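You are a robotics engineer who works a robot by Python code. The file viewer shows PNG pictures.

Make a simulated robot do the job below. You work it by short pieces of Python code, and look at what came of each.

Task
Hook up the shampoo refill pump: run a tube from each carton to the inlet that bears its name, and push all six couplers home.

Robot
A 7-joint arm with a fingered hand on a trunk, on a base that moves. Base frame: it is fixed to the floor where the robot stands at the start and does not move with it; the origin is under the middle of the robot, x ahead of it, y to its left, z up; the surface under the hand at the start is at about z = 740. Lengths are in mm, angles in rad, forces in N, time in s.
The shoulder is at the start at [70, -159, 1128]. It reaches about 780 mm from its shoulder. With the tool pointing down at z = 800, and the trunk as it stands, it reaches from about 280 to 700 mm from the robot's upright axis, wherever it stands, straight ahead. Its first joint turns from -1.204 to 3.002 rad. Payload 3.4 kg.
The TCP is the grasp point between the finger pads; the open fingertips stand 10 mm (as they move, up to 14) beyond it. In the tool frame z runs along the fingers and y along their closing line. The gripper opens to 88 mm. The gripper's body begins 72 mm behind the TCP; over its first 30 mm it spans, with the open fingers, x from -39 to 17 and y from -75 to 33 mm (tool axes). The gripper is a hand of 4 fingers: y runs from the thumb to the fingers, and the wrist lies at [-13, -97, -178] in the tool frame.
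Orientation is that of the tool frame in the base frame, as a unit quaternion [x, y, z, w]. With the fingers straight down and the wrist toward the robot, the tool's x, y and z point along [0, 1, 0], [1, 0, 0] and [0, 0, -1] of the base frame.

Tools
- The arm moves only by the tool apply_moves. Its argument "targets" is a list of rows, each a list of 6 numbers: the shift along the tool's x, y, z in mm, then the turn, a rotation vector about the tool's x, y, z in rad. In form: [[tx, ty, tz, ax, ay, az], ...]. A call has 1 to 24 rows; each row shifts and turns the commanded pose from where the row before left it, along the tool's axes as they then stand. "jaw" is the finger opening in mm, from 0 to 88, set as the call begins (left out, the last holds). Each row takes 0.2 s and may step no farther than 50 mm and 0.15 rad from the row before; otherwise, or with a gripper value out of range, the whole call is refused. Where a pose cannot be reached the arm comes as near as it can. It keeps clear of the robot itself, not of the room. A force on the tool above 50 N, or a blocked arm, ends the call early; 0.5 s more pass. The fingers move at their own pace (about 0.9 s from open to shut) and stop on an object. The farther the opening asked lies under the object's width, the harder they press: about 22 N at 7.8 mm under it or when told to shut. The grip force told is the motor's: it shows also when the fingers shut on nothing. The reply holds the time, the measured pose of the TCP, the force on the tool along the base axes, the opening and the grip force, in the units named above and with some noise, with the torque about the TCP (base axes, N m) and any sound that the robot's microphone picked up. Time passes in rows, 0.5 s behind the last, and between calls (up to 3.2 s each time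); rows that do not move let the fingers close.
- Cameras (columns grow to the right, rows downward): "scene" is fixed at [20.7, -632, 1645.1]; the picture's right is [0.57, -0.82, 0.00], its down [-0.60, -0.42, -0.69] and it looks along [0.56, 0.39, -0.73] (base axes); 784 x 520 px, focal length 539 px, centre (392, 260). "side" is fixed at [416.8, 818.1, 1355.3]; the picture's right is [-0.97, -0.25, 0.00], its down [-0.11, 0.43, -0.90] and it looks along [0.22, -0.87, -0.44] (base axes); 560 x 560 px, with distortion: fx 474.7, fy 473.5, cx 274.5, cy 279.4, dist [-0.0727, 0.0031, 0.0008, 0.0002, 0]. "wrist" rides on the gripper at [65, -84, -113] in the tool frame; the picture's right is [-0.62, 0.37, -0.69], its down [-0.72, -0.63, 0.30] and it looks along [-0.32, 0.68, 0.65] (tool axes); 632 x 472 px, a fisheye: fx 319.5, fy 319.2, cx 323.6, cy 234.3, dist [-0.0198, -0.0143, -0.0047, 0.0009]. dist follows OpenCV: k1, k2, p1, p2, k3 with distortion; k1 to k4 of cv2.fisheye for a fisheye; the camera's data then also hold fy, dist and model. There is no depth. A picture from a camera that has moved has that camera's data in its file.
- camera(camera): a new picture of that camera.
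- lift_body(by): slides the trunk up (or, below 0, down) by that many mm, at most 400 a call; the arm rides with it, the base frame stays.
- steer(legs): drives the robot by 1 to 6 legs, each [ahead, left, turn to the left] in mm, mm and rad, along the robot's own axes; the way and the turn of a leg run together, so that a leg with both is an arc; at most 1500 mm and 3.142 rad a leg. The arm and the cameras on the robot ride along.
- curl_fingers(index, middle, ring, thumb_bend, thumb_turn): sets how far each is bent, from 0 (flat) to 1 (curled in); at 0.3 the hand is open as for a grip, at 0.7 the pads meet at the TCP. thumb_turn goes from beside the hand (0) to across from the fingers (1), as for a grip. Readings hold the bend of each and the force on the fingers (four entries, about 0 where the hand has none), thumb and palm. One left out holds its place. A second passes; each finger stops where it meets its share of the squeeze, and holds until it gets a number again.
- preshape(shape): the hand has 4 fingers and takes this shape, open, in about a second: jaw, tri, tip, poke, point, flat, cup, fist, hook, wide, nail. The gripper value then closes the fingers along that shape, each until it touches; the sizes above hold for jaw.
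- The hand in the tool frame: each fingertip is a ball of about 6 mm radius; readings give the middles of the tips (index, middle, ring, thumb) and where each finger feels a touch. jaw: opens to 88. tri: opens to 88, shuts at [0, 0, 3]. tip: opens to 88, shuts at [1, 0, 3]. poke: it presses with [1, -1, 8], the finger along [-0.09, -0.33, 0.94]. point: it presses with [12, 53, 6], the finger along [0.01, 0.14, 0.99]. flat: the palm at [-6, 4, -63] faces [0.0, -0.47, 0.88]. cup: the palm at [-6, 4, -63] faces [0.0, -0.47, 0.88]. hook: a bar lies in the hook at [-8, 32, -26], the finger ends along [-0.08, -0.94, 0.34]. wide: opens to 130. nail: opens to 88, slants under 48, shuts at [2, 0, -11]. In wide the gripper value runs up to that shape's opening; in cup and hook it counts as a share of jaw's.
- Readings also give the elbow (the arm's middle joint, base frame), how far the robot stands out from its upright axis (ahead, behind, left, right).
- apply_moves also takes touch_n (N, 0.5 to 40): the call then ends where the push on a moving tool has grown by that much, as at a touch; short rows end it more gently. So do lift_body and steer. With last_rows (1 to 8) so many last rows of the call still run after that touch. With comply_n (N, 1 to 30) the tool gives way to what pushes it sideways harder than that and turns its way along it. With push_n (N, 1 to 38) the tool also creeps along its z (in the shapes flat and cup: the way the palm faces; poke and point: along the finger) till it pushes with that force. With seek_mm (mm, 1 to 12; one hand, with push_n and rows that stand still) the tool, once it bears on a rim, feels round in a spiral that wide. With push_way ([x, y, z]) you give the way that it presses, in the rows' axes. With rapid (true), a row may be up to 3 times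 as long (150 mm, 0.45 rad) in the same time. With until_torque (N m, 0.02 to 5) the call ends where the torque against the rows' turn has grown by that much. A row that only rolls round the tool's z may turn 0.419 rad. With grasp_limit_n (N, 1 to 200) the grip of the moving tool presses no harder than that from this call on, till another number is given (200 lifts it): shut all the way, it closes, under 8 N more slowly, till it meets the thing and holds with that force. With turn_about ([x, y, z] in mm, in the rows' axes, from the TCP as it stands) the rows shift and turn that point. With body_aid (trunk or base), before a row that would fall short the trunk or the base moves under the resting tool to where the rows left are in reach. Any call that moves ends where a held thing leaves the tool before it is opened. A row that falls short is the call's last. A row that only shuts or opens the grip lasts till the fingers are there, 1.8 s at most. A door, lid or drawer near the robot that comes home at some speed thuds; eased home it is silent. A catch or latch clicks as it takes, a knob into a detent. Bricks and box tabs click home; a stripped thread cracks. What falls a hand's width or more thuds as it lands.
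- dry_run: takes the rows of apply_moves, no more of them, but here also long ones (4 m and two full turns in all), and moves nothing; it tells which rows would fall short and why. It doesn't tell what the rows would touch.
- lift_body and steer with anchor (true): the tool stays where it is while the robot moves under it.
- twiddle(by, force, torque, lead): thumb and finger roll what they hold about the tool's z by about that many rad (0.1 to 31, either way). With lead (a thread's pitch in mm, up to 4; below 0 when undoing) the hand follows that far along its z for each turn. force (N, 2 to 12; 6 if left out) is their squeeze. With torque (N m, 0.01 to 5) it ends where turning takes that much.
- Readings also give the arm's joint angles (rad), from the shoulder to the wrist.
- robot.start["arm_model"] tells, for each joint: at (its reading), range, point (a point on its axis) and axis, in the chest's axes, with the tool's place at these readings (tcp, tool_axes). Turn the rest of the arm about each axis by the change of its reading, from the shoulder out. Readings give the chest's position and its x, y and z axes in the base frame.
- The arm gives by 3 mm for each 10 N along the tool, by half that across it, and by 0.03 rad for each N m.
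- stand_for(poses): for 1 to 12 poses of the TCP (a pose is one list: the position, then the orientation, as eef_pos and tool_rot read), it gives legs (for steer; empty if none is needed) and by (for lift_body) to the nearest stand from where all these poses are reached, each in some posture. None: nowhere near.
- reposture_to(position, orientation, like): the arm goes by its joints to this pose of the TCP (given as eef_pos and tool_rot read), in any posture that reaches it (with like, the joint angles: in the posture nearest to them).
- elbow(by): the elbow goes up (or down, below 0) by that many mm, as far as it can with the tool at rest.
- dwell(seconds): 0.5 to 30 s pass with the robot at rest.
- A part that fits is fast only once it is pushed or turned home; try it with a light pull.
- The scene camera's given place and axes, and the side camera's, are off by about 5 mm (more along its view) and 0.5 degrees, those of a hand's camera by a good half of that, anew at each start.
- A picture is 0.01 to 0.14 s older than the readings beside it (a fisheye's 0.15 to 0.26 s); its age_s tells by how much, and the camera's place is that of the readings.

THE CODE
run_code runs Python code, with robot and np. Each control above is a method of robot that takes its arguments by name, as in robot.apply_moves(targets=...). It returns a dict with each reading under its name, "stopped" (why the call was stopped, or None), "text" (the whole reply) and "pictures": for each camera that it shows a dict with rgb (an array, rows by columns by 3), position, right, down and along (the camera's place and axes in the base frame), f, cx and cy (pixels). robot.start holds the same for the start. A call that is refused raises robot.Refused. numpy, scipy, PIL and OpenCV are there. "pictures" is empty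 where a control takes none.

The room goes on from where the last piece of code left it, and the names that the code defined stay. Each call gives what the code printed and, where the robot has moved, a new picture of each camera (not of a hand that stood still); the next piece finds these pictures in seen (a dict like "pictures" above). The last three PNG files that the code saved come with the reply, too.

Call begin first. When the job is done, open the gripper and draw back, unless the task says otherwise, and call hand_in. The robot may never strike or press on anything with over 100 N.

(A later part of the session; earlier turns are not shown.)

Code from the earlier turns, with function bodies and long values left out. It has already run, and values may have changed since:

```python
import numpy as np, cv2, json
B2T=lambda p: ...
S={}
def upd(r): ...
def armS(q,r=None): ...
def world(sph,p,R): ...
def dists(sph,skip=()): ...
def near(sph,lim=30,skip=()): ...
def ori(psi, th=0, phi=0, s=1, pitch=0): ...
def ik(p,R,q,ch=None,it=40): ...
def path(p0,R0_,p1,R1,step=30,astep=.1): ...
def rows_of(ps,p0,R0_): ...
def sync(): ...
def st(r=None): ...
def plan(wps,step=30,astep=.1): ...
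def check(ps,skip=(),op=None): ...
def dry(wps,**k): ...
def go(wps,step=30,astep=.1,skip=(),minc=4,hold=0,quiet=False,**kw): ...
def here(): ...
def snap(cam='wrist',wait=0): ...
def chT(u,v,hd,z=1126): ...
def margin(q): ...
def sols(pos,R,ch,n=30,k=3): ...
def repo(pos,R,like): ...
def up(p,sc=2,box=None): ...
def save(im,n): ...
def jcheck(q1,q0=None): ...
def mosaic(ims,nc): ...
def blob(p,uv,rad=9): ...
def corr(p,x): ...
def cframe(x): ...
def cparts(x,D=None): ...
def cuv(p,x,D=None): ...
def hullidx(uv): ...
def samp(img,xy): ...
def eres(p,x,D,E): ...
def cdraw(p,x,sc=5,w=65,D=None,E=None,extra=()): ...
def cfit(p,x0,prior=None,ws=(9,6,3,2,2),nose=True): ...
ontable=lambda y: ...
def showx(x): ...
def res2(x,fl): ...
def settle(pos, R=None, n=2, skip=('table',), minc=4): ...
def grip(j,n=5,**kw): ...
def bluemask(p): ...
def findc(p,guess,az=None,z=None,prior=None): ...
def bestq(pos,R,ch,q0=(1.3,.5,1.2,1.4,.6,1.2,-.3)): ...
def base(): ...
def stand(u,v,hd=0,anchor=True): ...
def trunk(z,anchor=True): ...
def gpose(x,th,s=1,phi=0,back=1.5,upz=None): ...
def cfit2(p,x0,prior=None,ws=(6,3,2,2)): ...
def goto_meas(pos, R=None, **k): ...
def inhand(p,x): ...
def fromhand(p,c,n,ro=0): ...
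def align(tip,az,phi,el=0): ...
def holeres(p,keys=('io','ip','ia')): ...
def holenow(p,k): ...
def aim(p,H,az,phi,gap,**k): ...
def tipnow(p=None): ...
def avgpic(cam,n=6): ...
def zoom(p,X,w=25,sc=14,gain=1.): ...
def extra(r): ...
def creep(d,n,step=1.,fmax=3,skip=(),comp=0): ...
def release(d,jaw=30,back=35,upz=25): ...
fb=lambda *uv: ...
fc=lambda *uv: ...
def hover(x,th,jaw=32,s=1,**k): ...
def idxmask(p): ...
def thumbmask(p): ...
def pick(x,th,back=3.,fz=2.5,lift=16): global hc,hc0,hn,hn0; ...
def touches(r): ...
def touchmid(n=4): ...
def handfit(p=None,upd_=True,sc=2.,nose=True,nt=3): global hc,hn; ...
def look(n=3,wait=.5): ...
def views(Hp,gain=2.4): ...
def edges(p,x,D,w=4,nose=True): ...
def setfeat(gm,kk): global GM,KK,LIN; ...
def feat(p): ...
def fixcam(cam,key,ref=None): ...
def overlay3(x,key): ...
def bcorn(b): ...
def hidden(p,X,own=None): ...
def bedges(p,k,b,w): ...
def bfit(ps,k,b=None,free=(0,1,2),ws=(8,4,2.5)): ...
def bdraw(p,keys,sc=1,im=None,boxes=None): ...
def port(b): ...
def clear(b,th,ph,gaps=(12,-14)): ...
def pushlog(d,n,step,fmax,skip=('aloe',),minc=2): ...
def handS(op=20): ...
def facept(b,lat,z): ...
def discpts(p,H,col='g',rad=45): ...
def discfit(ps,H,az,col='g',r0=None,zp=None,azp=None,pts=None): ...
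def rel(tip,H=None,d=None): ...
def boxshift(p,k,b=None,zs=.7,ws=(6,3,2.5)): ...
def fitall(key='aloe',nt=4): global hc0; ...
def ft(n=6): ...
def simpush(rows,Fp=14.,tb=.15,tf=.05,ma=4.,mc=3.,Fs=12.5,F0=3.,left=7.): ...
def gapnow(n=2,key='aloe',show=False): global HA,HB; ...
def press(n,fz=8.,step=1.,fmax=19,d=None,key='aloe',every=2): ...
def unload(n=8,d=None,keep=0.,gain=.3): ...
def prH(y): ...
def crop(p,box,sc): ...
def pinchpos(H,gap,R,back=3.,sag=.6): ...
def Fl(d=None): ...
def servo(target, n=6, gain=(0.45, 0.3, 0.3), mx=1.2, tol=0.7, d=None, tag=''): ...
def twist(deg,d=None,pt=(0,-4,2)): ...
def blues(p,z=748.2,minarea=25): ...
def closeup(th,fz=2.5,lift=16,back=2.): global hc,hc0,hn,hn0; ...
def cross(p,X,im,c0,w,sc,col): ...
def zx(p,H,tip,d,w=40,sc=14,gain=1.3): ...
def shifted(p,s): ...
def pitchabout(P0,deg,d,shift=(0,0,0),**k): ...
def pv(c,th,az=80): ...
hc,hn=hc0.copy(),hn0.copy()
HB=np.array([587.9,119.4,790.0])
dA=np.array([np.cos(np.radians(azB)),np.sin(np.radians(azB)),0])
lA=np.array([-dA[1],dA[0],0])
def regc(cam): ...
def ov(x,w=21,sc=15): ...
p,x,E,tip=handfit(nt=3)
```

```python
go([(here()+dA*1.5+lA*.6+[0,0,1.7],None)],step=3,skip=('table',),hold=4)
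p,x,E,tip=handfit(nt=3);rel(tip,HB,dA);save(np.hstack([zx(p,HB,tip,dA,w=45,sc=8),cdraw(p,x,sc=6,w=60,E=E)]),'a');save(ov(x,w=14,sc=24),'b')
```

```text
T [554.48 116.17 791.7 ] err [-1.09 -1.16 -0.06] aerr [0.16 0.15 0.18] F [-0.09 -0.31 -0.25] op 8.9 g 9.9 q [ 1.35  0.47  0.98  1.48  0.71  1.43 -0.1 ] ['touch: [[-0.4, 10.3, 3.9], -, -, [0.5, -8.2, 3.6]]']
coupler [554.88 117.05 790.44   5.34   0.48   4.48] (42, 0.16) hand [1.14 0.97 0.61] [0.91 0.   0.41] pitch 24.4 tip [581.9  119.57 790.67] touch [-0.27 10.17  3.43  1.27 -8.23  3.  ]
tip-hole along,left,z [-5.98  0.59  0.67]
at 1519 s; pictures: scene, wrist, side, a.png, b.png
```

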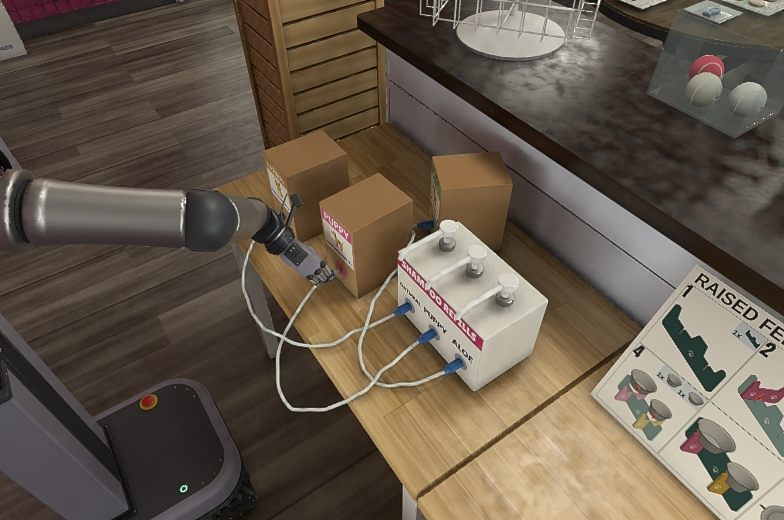

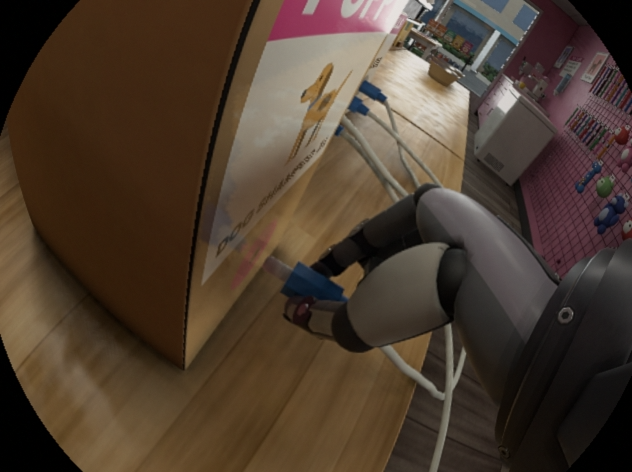

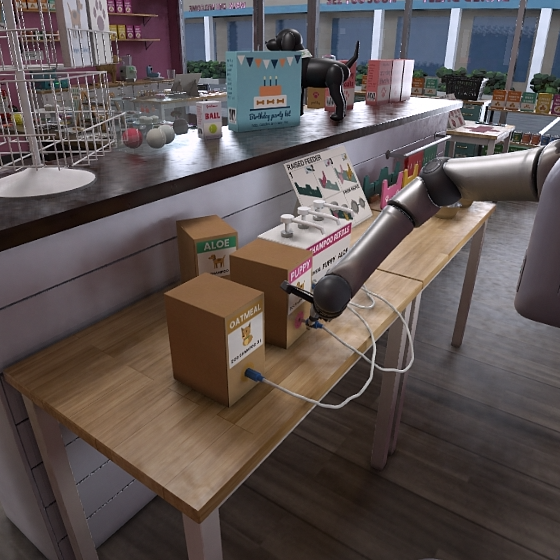

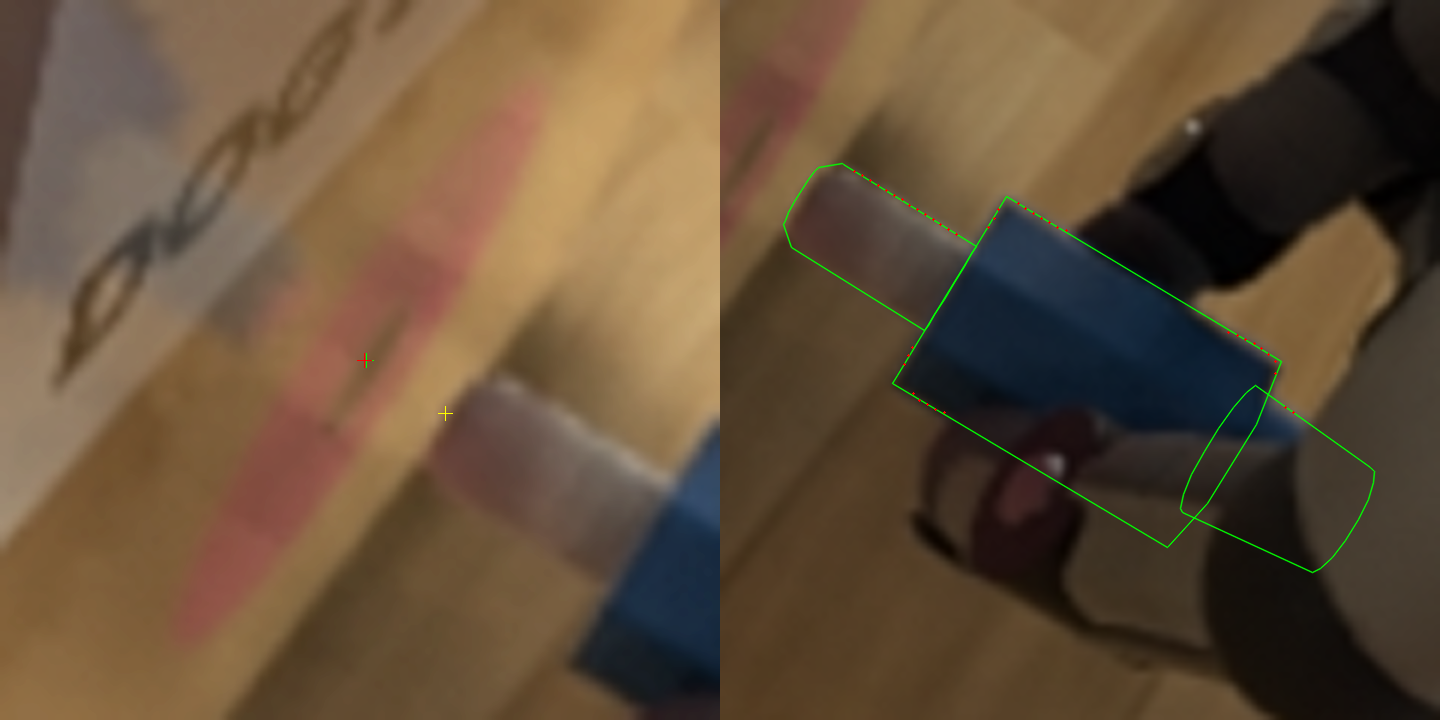

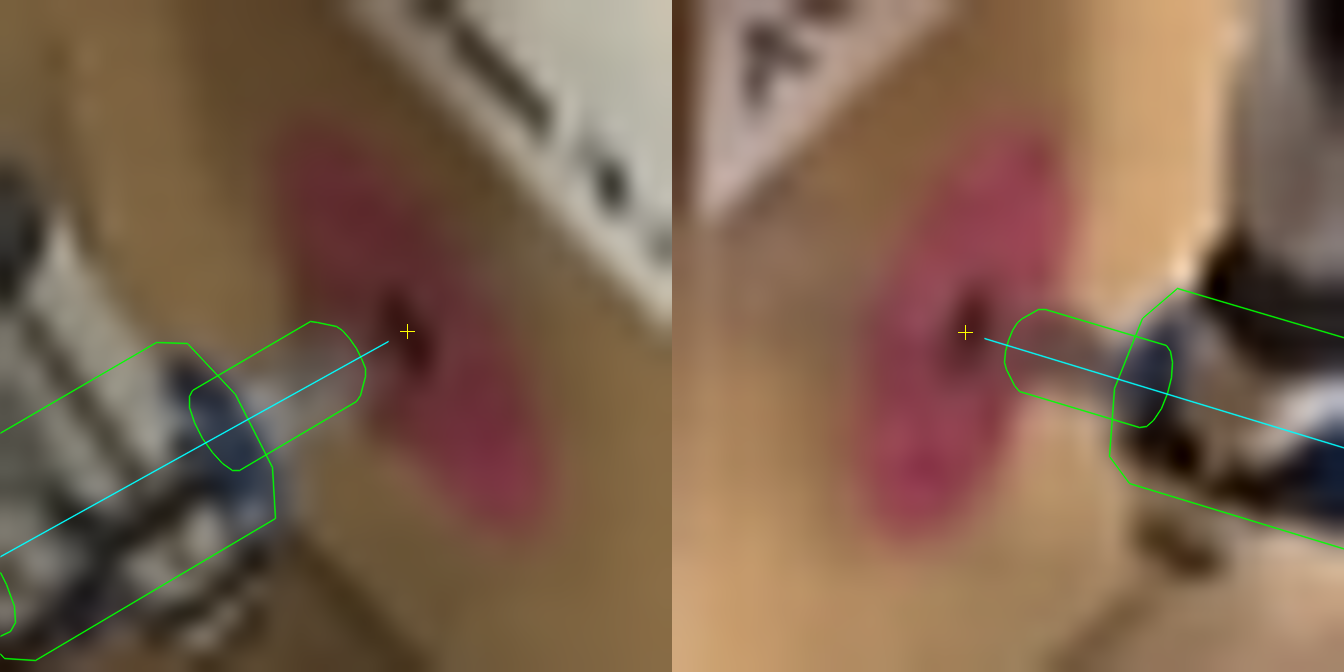

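```python
go([(here()+dA*3.5+lA*.4+[0,0,.4],None)],step=3,skip=('table',),hold=3)
creep(dA,11,1.2,2.5,skip=('table',),comp=.1)
p,x,E,tip=handfit(nt=2,nose=False);rel(tip,HB,dA);print(Fl(dA));save(np.hstack([zx(p,HB,tip,dA,w=45,sc=8),cdraw(p,x,sc=6,w=60,E=E)]),'a');save(ov(x,w=14,sc=24),'b')
```

```text
T [557.09 118.34 790.2 ] err [-1.95  0.36 -1.96] aerr [0.13 0.28 0.19] F [ 0.03  0.01 -0.04] op 8.9 g 10.1 q [ 1.35  0.46  0.98  1.47  0.72  1.43 -0.11] ['touch: [[0.3, 9.8, 4.3], -, -, [0.3, -8.6, 3.1]]']
0 tip [586.6  119.06 790.21] F [ 0.41 -0.32  0.08] g 10.3 [-0.3, 10.4, 4.1] [0.7, -12.5, 2.3] []
1 tip [587.48 120.68 791.21] F [-0.66 -0.14 -0.11] g 9.8 [-0.3, 10.4, 4.1] [-0.4, -12.1, 1.8] []
2 tip [590.43 119.67 790.61] F [-0.04  0.01  0.03] g 9.8 [-0.3, 10.4, 4.1] [-0.4, -12.1, 1.8] []
3 tip [591.04 119.47 790.65] F [-0.96 -0.43 -0.15] g 10.0 [-0.2, 12.0, 4.8] [-1.0, -12.1, 1.6] []
4 tip [590.88 119.62 792.05] F [-2.78 -1.   -0.67] g 22.0 [0.4, 11.6, 3.6] [0.3, -11.2, 2.3] []
coupler [562.14 117.12 791.37   5.51  -6.11  47.18] (27, 0.31) hand [-0.05  1.35 -0.04] [ 0.86 -0.01  0.51] pitch 31.0 tip [588.99 119.7  788.49] touch [ 0.75  9.9   3.6  -0.5  -7.2   2.4 ]
tip-hole along,left,z [ 1.11  0.23 -1.51]
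[ 3.61 -0.62 -0.46]
at 1527 s; pictures: scene, wrist, side, a.png, b.png
```

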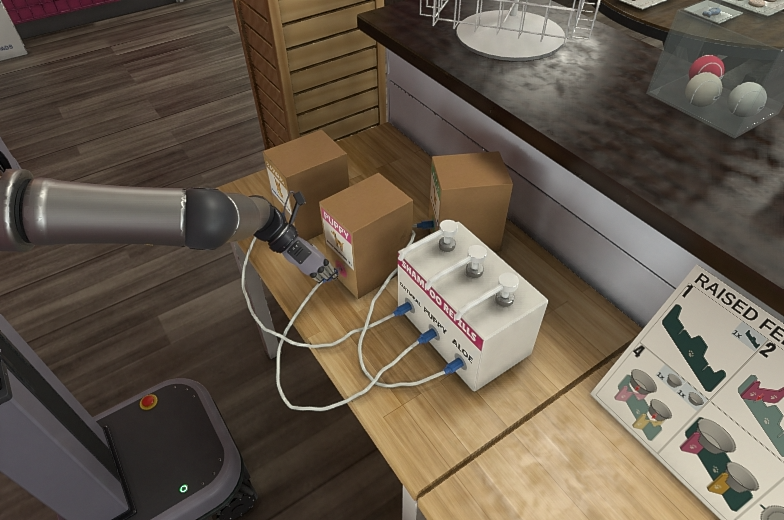

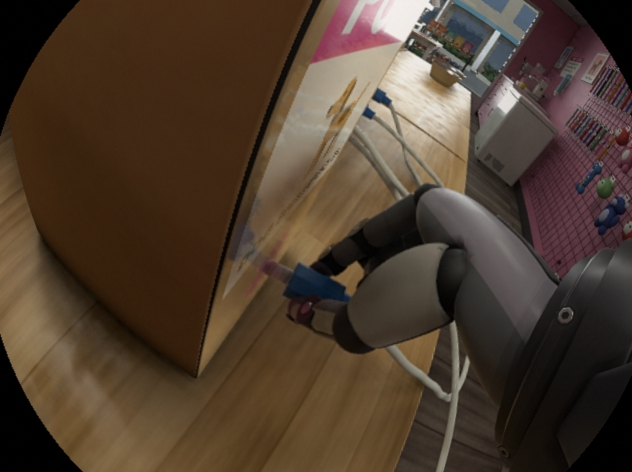

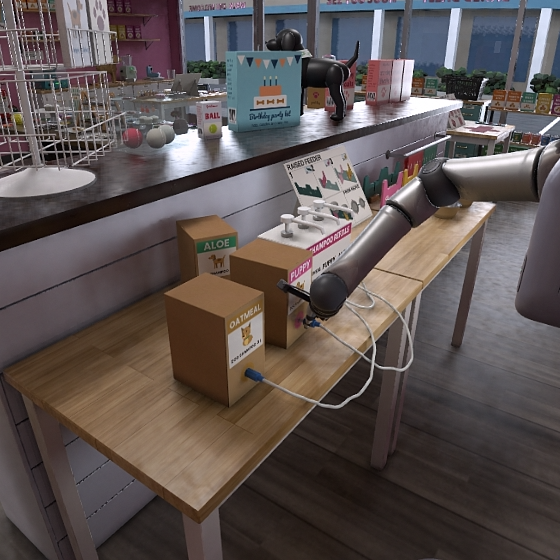

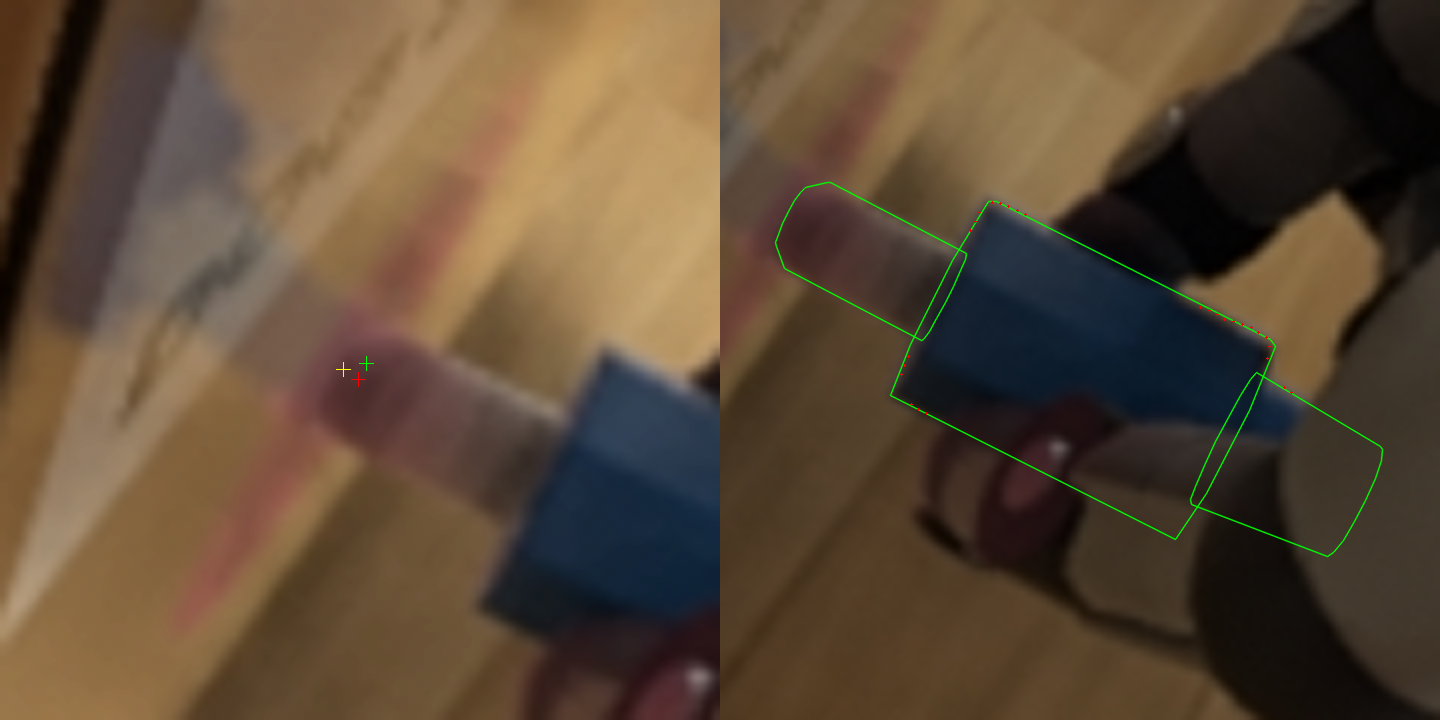

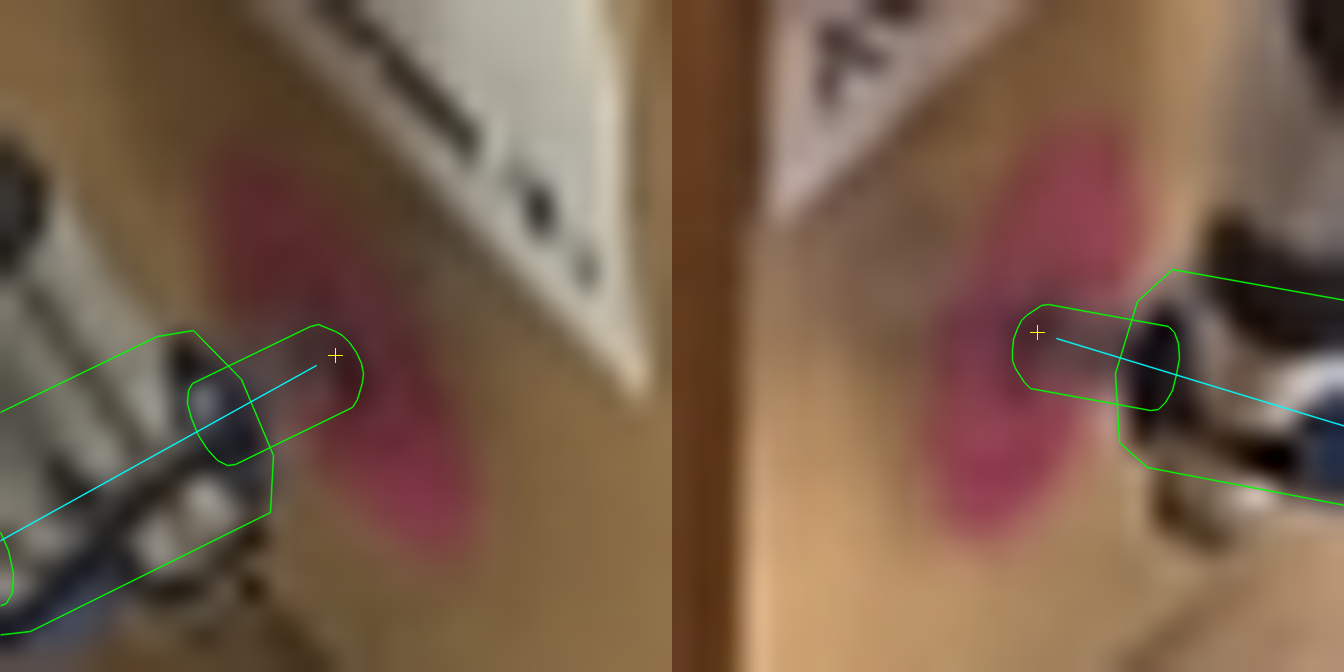

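```python
for mv in (-lA*1.0-dA*.5,-lA*.9,-lA*.7):
    go([(here()+mv,None)],step=3,skip=('table',),hold=4,quiet=True)
    r=S['r'];print(B2T(S['p']),np.round(Fl(dA),2),r['grasp_force'],r['fingertips'][0],r['fingertips'][3],extra(r))
    if Fl(dA)[0]<1: break
p,x,E,tip=handfit(nt=2,nose=False);rel(tip,HB,dA);print(Fl(dA));save(np.hstack([zx(p,HB,tip,dA,w=45,sc=8),cdraw(p,x,sc=6,w=60,E=E)]),'a');save(ov(x,w=14,sc=24),'b')
```

```text
[563.07 117.51 790.2 ] [ 1.01  0.98 -0.58] 9.9 [0.1, 11.3, 3.3] [2.1, -11.7, 2.1] []
[562.44 115.77 791.8 ] [ 0.59  0.81 -0.62] 9.3 [0.1, 11.3, 3.3] [1.1, -12.6, 2.0] []
coupler [564.36 117.53 791.71   5.38  -3.36  42.92] (31, 0.34) hand [ 1.52 -0.29 -0.43] [ 0.88 -0.    0.47] pitch 28.2 tip [591.33 120.07 790.12] touch [-0.25  8.55  4.35  0.55 -9.15  3.4 ]
tip-hole along,left,z [3.47 0.42 0.12]
[-0.34  1.01 -0.02]
at 1533 s; pictures: scene, wrist, side, a.png, b.png
```

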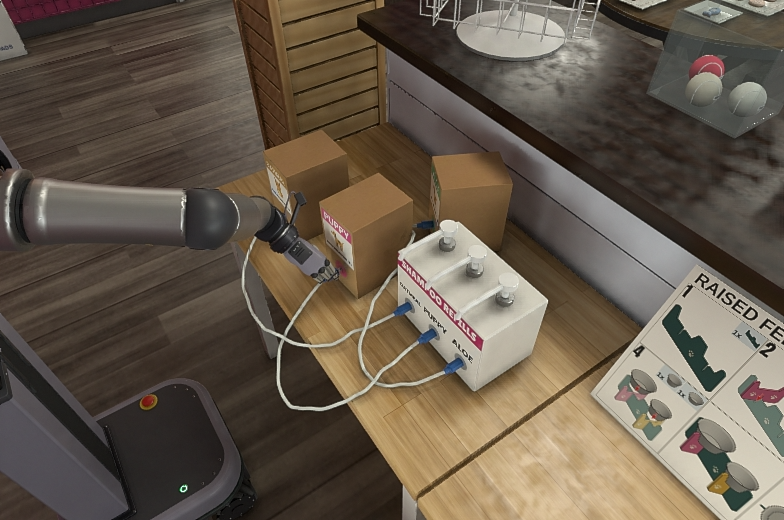

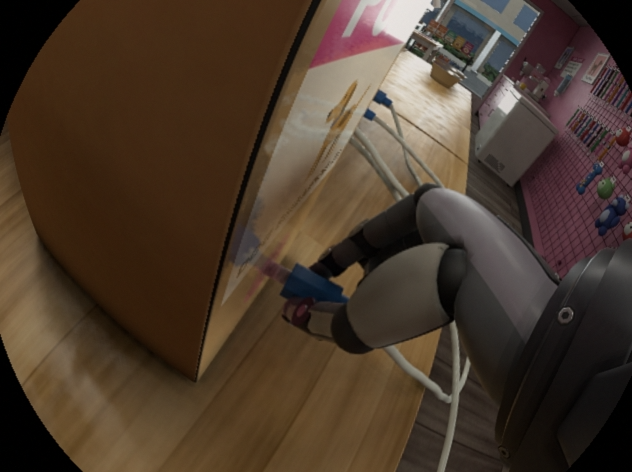

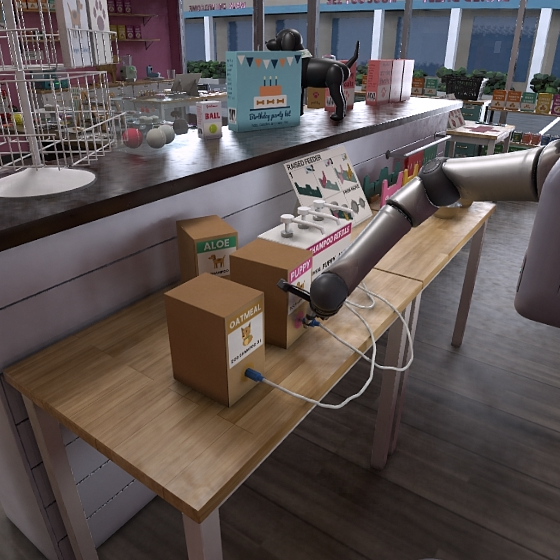

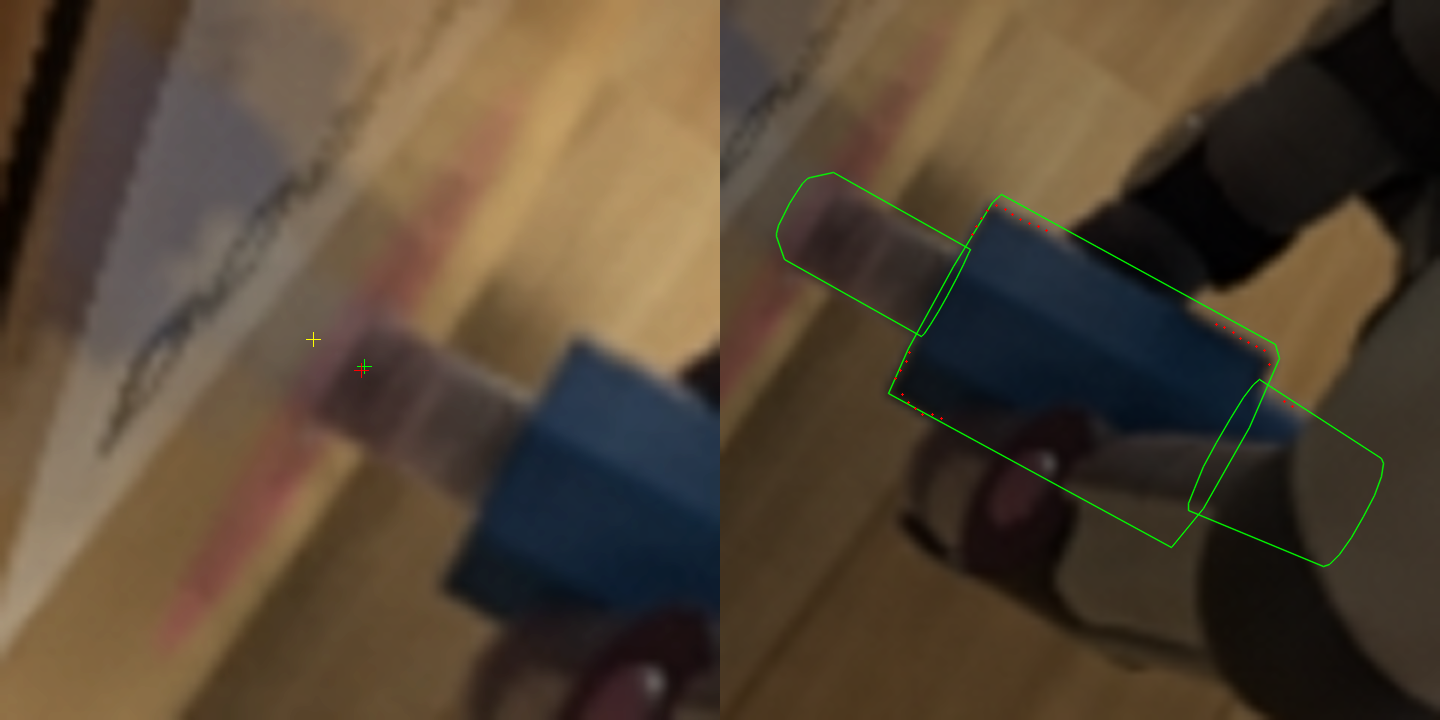

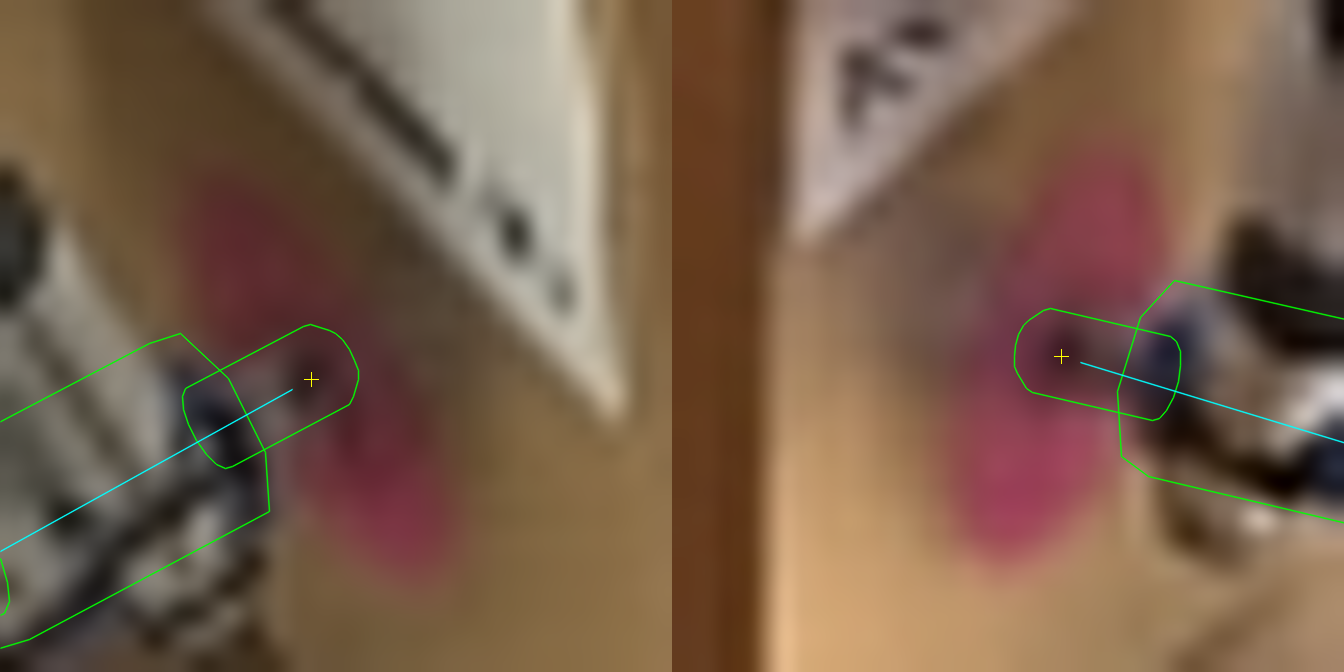

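```python
go([(here()+dA*1.0+lA*.4+[0,0,-1.0],None)],step=3,skip=('table',),hold=3)
creep(dA,16,1.0,9.5,skip=('table',),comp=.15)
p=gapnow(key='puppy');save(zoom(p,HB,60,7,1.4),'a')
```

```text
T [563.27 115.02 791.3 ] err [-2.37 -1.84  0.16] aerr [0.13 0.28 0.19] F [-0.75  0.91 -0.12] op 9.4 g 9.4 q [ 1.35  0.46  0.98  1.44  0.72  1.41 -0.13] ['touch: [[-0.2, 9.1, 3.4], -, -, [0.6, -8.3, 1.9]]']
0 tip [593.53 119.15 789.82] F [-2.19  0.09 -0.34] g 9.4 [0.1, 11.3, 3.3] [0.3, -10.6, 1.2] []
1 tip [593.9  120.15 790.16] F [-3.15 -0.08 -0.33] g 22.0 [1.4, 11.7, 4.9] [0.3, -10.6, 1.2] []
2 tip [594.   120.8  790.05] F [-3.15  0.7  -0.18] g 22.0 [0.0, 10.7, 3.9] [0.7, -10.8, 1.5] []
3 tip [593.6  120.43 790.05] F [-4.55  0.75 -0.19] g 21.8 [0.0, 10.7, 3.9] [1.3, -12.0, 2.4] []
4 tip [594.12 120.39 790.02] F [-5.32  0.14  0.12] g 22.3 [0.0, 10.7, 3.9] [-0.9, -11.1, 1.5] []
5 tip [597.28 120.52 789.77] F [-4.75  0.53  0.05] g 21.7 [0.0, 10.7, 3.9] [0.3, -11.2, 2.0] []
6 tip [597.28 120.52 789.77] F [-4.67  0.12  0.02] g 21.5 [0.0, 10.7, 3.9] [0.3, -11.2, 2.0] []
7 tip [597.63 120.39 789.9 ] F [-5.94  0.75 -0.24] g 22.7 [0.0, 10.7, 3.9] [0.1, -11.9, 2.3] []
8 tip [597.91 120.49 790.17] F [-8.06  0.07 -0.87] g 21.5 [0.0, 10.7, 3.9] [0.6, -10.6, 1.6] []
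9 tip [598.1  120.56 790.17] F [-8.29 -0.35 -0.52] g 22.8 [0.0, 10.7, 3.9] [0.6, -10.6, 1.6] []
10 tip [597.49 120.16 787.62] F [-10.18  -0.15   0.16] g 21.8 [0.0, 10.7, 3.9] [0.6, -10.6, 1.6] []
carton [661.9 126.1   4.1] moved 217.3 tcp->face 18.53 blue xmax 345.6 F [-10.2   0.7   0.3] g 21.8
at 1545 s; pictures: scene, wrist, side, a.png
```

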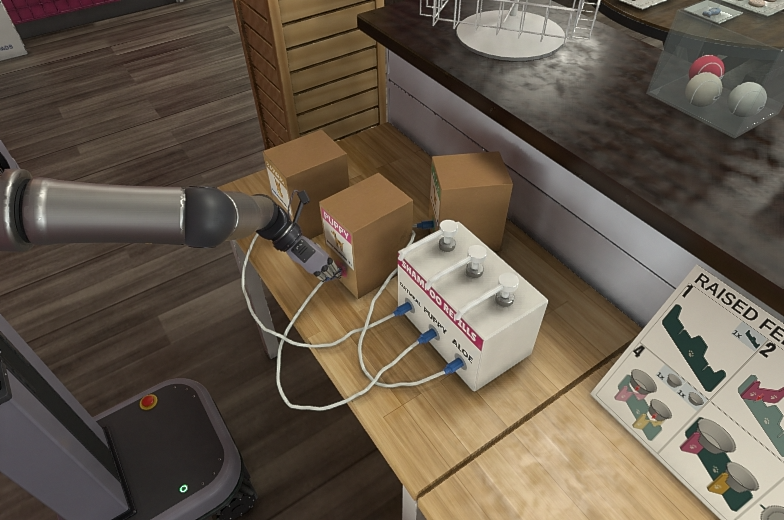

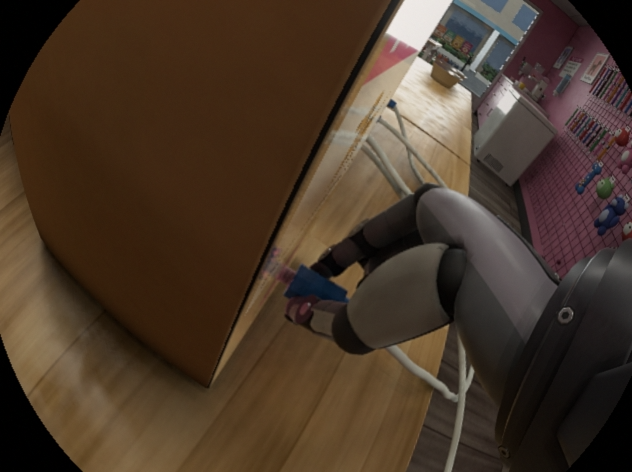

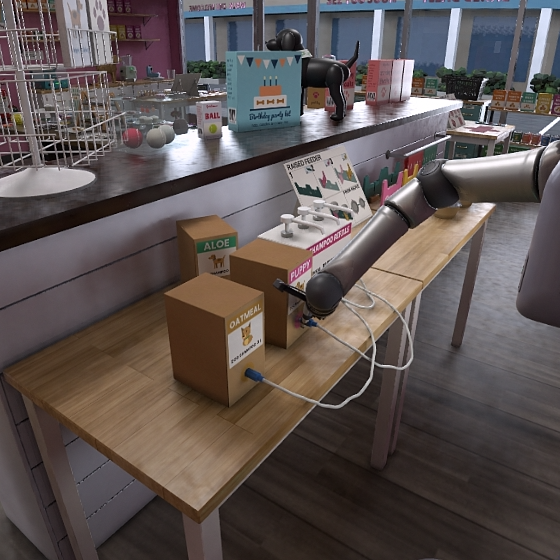

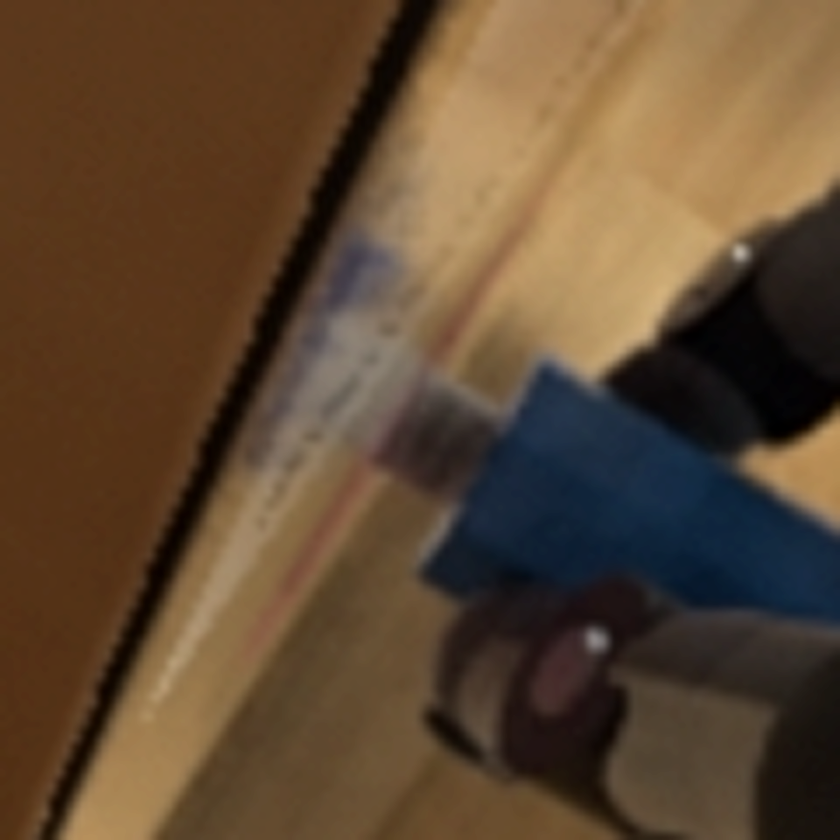

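```python
creep(dA,6,1.0,17,skip=('table',),comp=.15)
p=gapnow(key='puppy');save(zoom(p,HB,60,7,1.4),'a')
```

```text
0 tip [597.99 120.25 787.75] F [-11.28  -0.05  -0.41] g 21.6 [0.0, 10.7, 3.9] [0.6, -10.6, 1.6] []
1 tip [599.11 121.32 788.8 ] F [-12.05   0.    -0.6 ] g 21.8 [0.0, 10.7, 3.9] [0.6, -10.6, 1.6] []
2 tip [600.08 121.58 788.95] F [-12.64  -0.65  -0.32] g 22.1 [0.0, 10.7, 3.9] [0.6, -10.6, 1.6] []
3 tip [600.21 121.52 788.95] F [-12.79  -0.34  -0.16] g 21.6 [0.0, 10.7, 3.9] [0.6, -10.6, 1.6] []
4 tip [602.17 121.03 790.67] F [-14.44  -0.28  -0.53] g 22.0 [0.0, 10.7, 3.9] [0.6, -10.6, 1.6] []
5 tip [602.36 121.1  790.67] F [-15.32  -1.01   0.09] g 21.7 [0.0, 10.7, 3.9] [0.6, -10.6, 1.6] []
carton [662.3 125.5   4.3] moved 216.8 tcp->face 15.73 blue xmax 345.6 F [-15.6   0.3   0.1] g 22.3
at 1552 s; pictures: scene, wrist, side, a.png
```

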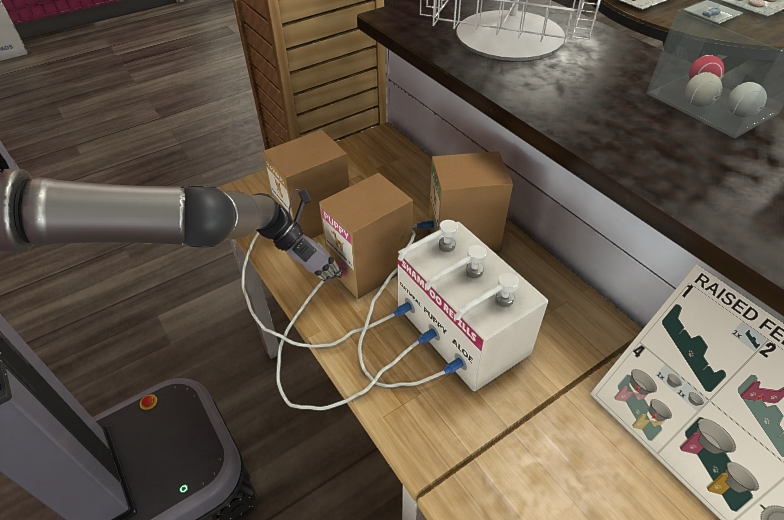

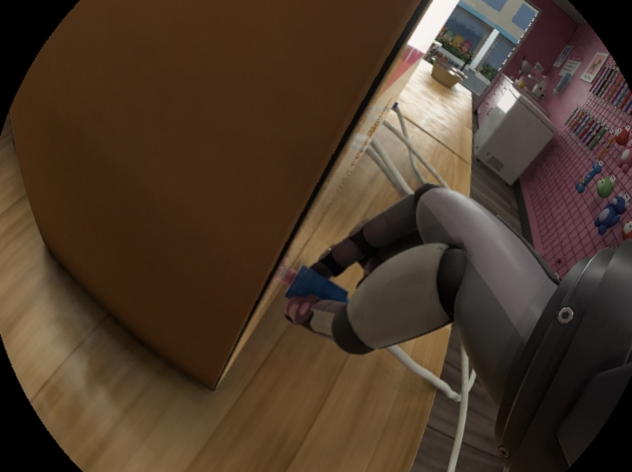

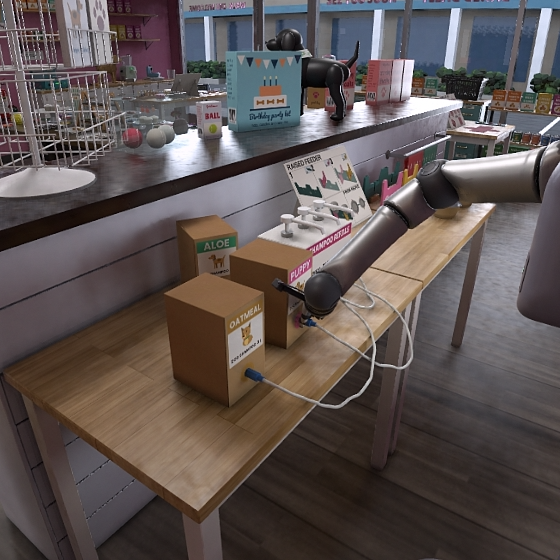

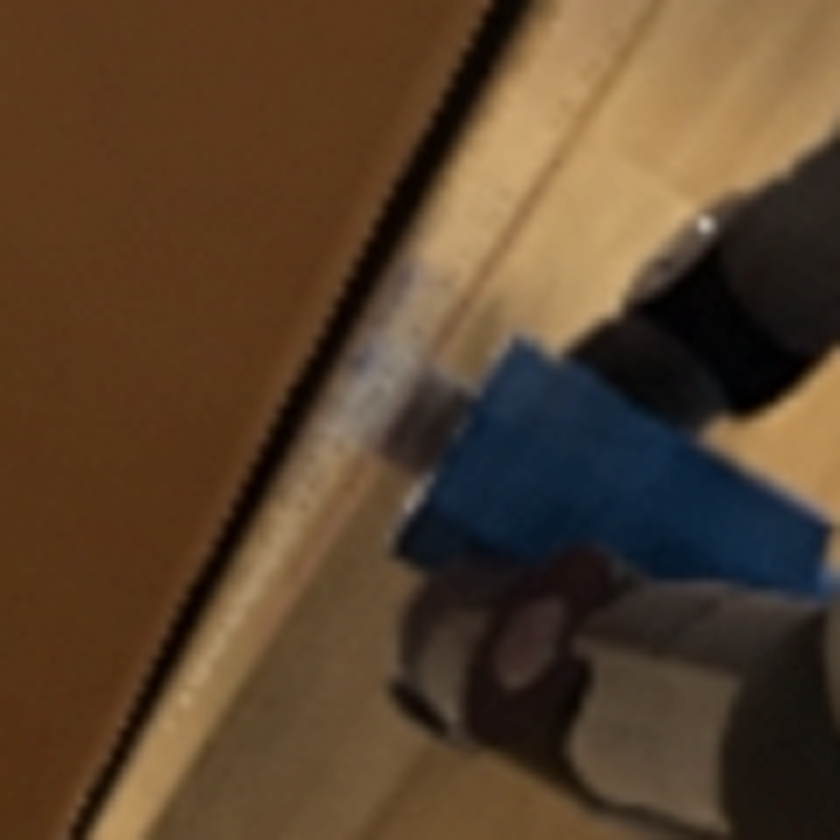

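```python
creep(dA,5,1.0,20,skip=('table',),comp=.15)
p=gapnow(key='puppy');save(zoom(p,HB,60,7,1.4),'a')
```

```text
0 tip [604.19 121.12 789.82] F [-12.84   0.14  -0.89] g 22.2 [0.0, 10.7, 3.9] [1.9, -11.7, 2.0] ['heard: snap']
carton [662.3 124.5   5. ] moved 216.7 tcp->face 13.89 blue xmax 343.8 F [-12.9   0.7  -0.7] g 21.8
at 1554 s; pictures: scene, wrist, side, a.png
```

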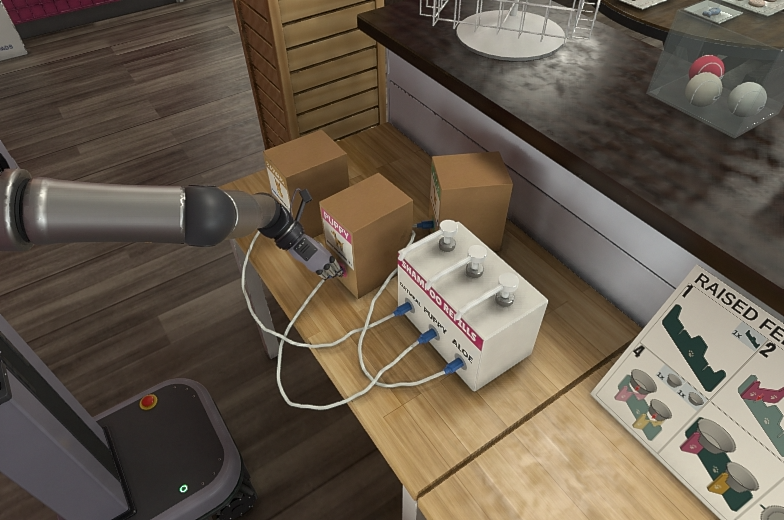

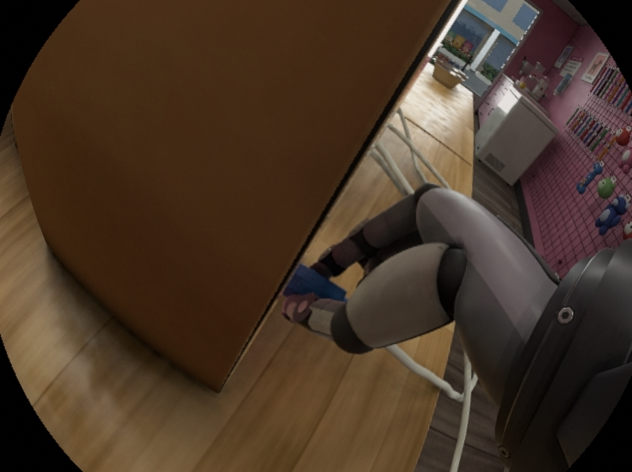

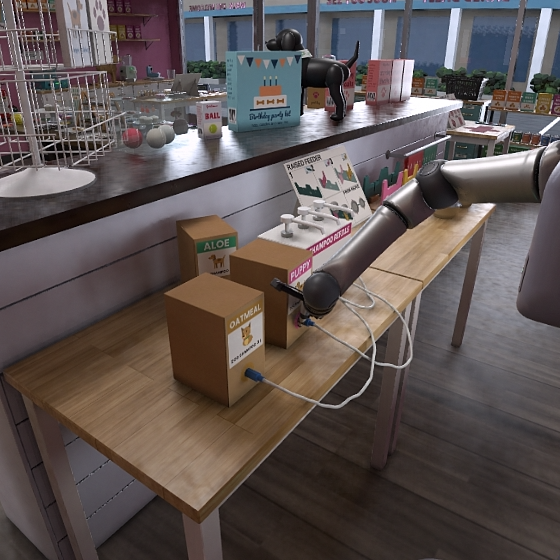

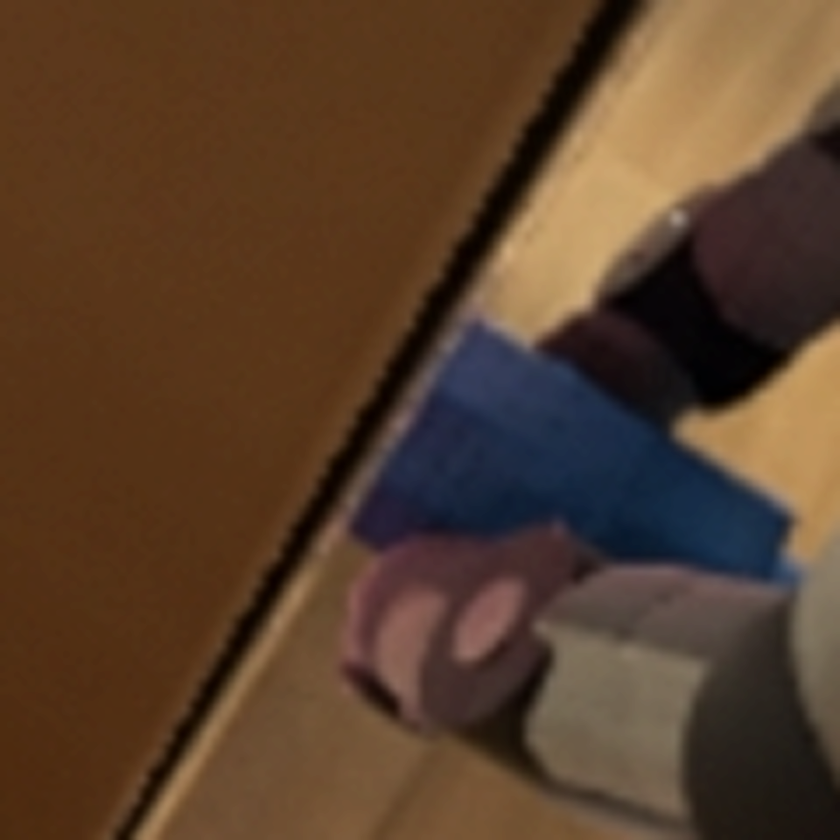

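```python
servo((0,0,0),7,mx=2.,d=dA,tol=1.2,tag='relax')
servo((-5.5,0,0),5,mx=1.5,d=dA,tag='pull')
p=gapnow(key='puppy');save(zoom(p,HB,60,7,1.4),'a')
servo((0,0,0),6,mx=1.5,d=dA,tol=1.0,tag='relax')
```

```text
relax 0 tcp [-12.   -0.2   0.3] F [10.   0.2  0.6] 22.5 [0.0, 10.7, 3.9] [1.1, -12.4, 2.0] []
relax 1 tcp [-12.3  -0.8   0.1] F [ 6.8 -0.1 -0.2] 22.1 [0.0, 10.7, 3.9] [2.1, -12.3, 1.6] []
relax 2 tcp [-12.6  -0.8   0.1] F [ 3.9  0.2 -0.7] 21.8 [0.7, 10.8, 5.0] [2.1, -12.3, 1.6] []
relax 3 tcp [-14.6   0.7   0.1] F [ 1.2  0.1 -0.8] 9.2 [1.7, 10.6, 3.4] [1.9, -13.4, 1.6] []
relax 4 tcp [-14.1   0.7   0.1] F [-1.3 -0.8 -0.2] 10.4 [-0.6, 11.0, 3.7] [1.9, -13.4, 1.6] []
relax 5 tcp [-12.2  -0.1  -0.1] F [-1.7 -0.1  0.2] 10.3 [-0.6, 11.0, 3.7] [1.9, -13.4, 1.6] []
relax 6 tcp [-12.   -0.1   0. ] F [-1.4  0.1  0.5] 9.9 [-0.6, 11.0, 3.7] [1.1, -12.8, 1.6] []
pull 0 tcp [-12.2  -0.6   0.1] F [-2.8  0.3  0.3] 21.8 [-0.2, 10.1, 4.1] [1.5, -12.3, 1.7] []
pull 1 tcp [-12.9   0.8  -0.8] F [-4.9 -0.   0. ] 22.8 [0.9, 11.0, 3.3] [1.5, -12.3, 1.7] []
carton [661.7 125.    4. ] moved 217.3 tcp->face 14.42 blue xmax 341.7 F [ 5.  -0.1 -0.2] g 22.5
relax 0 tcp [-12.6   0.6  -1.2] F [-2.1  0.4  1.6] 22.2 [0.9, 11.0, 3.3] [1.5, -12.3, 1.7] []
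relax 1 tcp [-11.2  -1.7   0.2] F [-0.   0.5  1.3] 9.7 [-0.2, 10.8, 4.2] [-0.2, -13.4, 1.4] []
relax 2 tcp [-10.9  -1.1   0.2] F [ 0.7 -0.8  0.1] 9.9 [0.4, 12.0, 4.6] [-0.2, -12.0, 2.8] []
at 1567 s; pictures: scene, wrist, side, a.png
```

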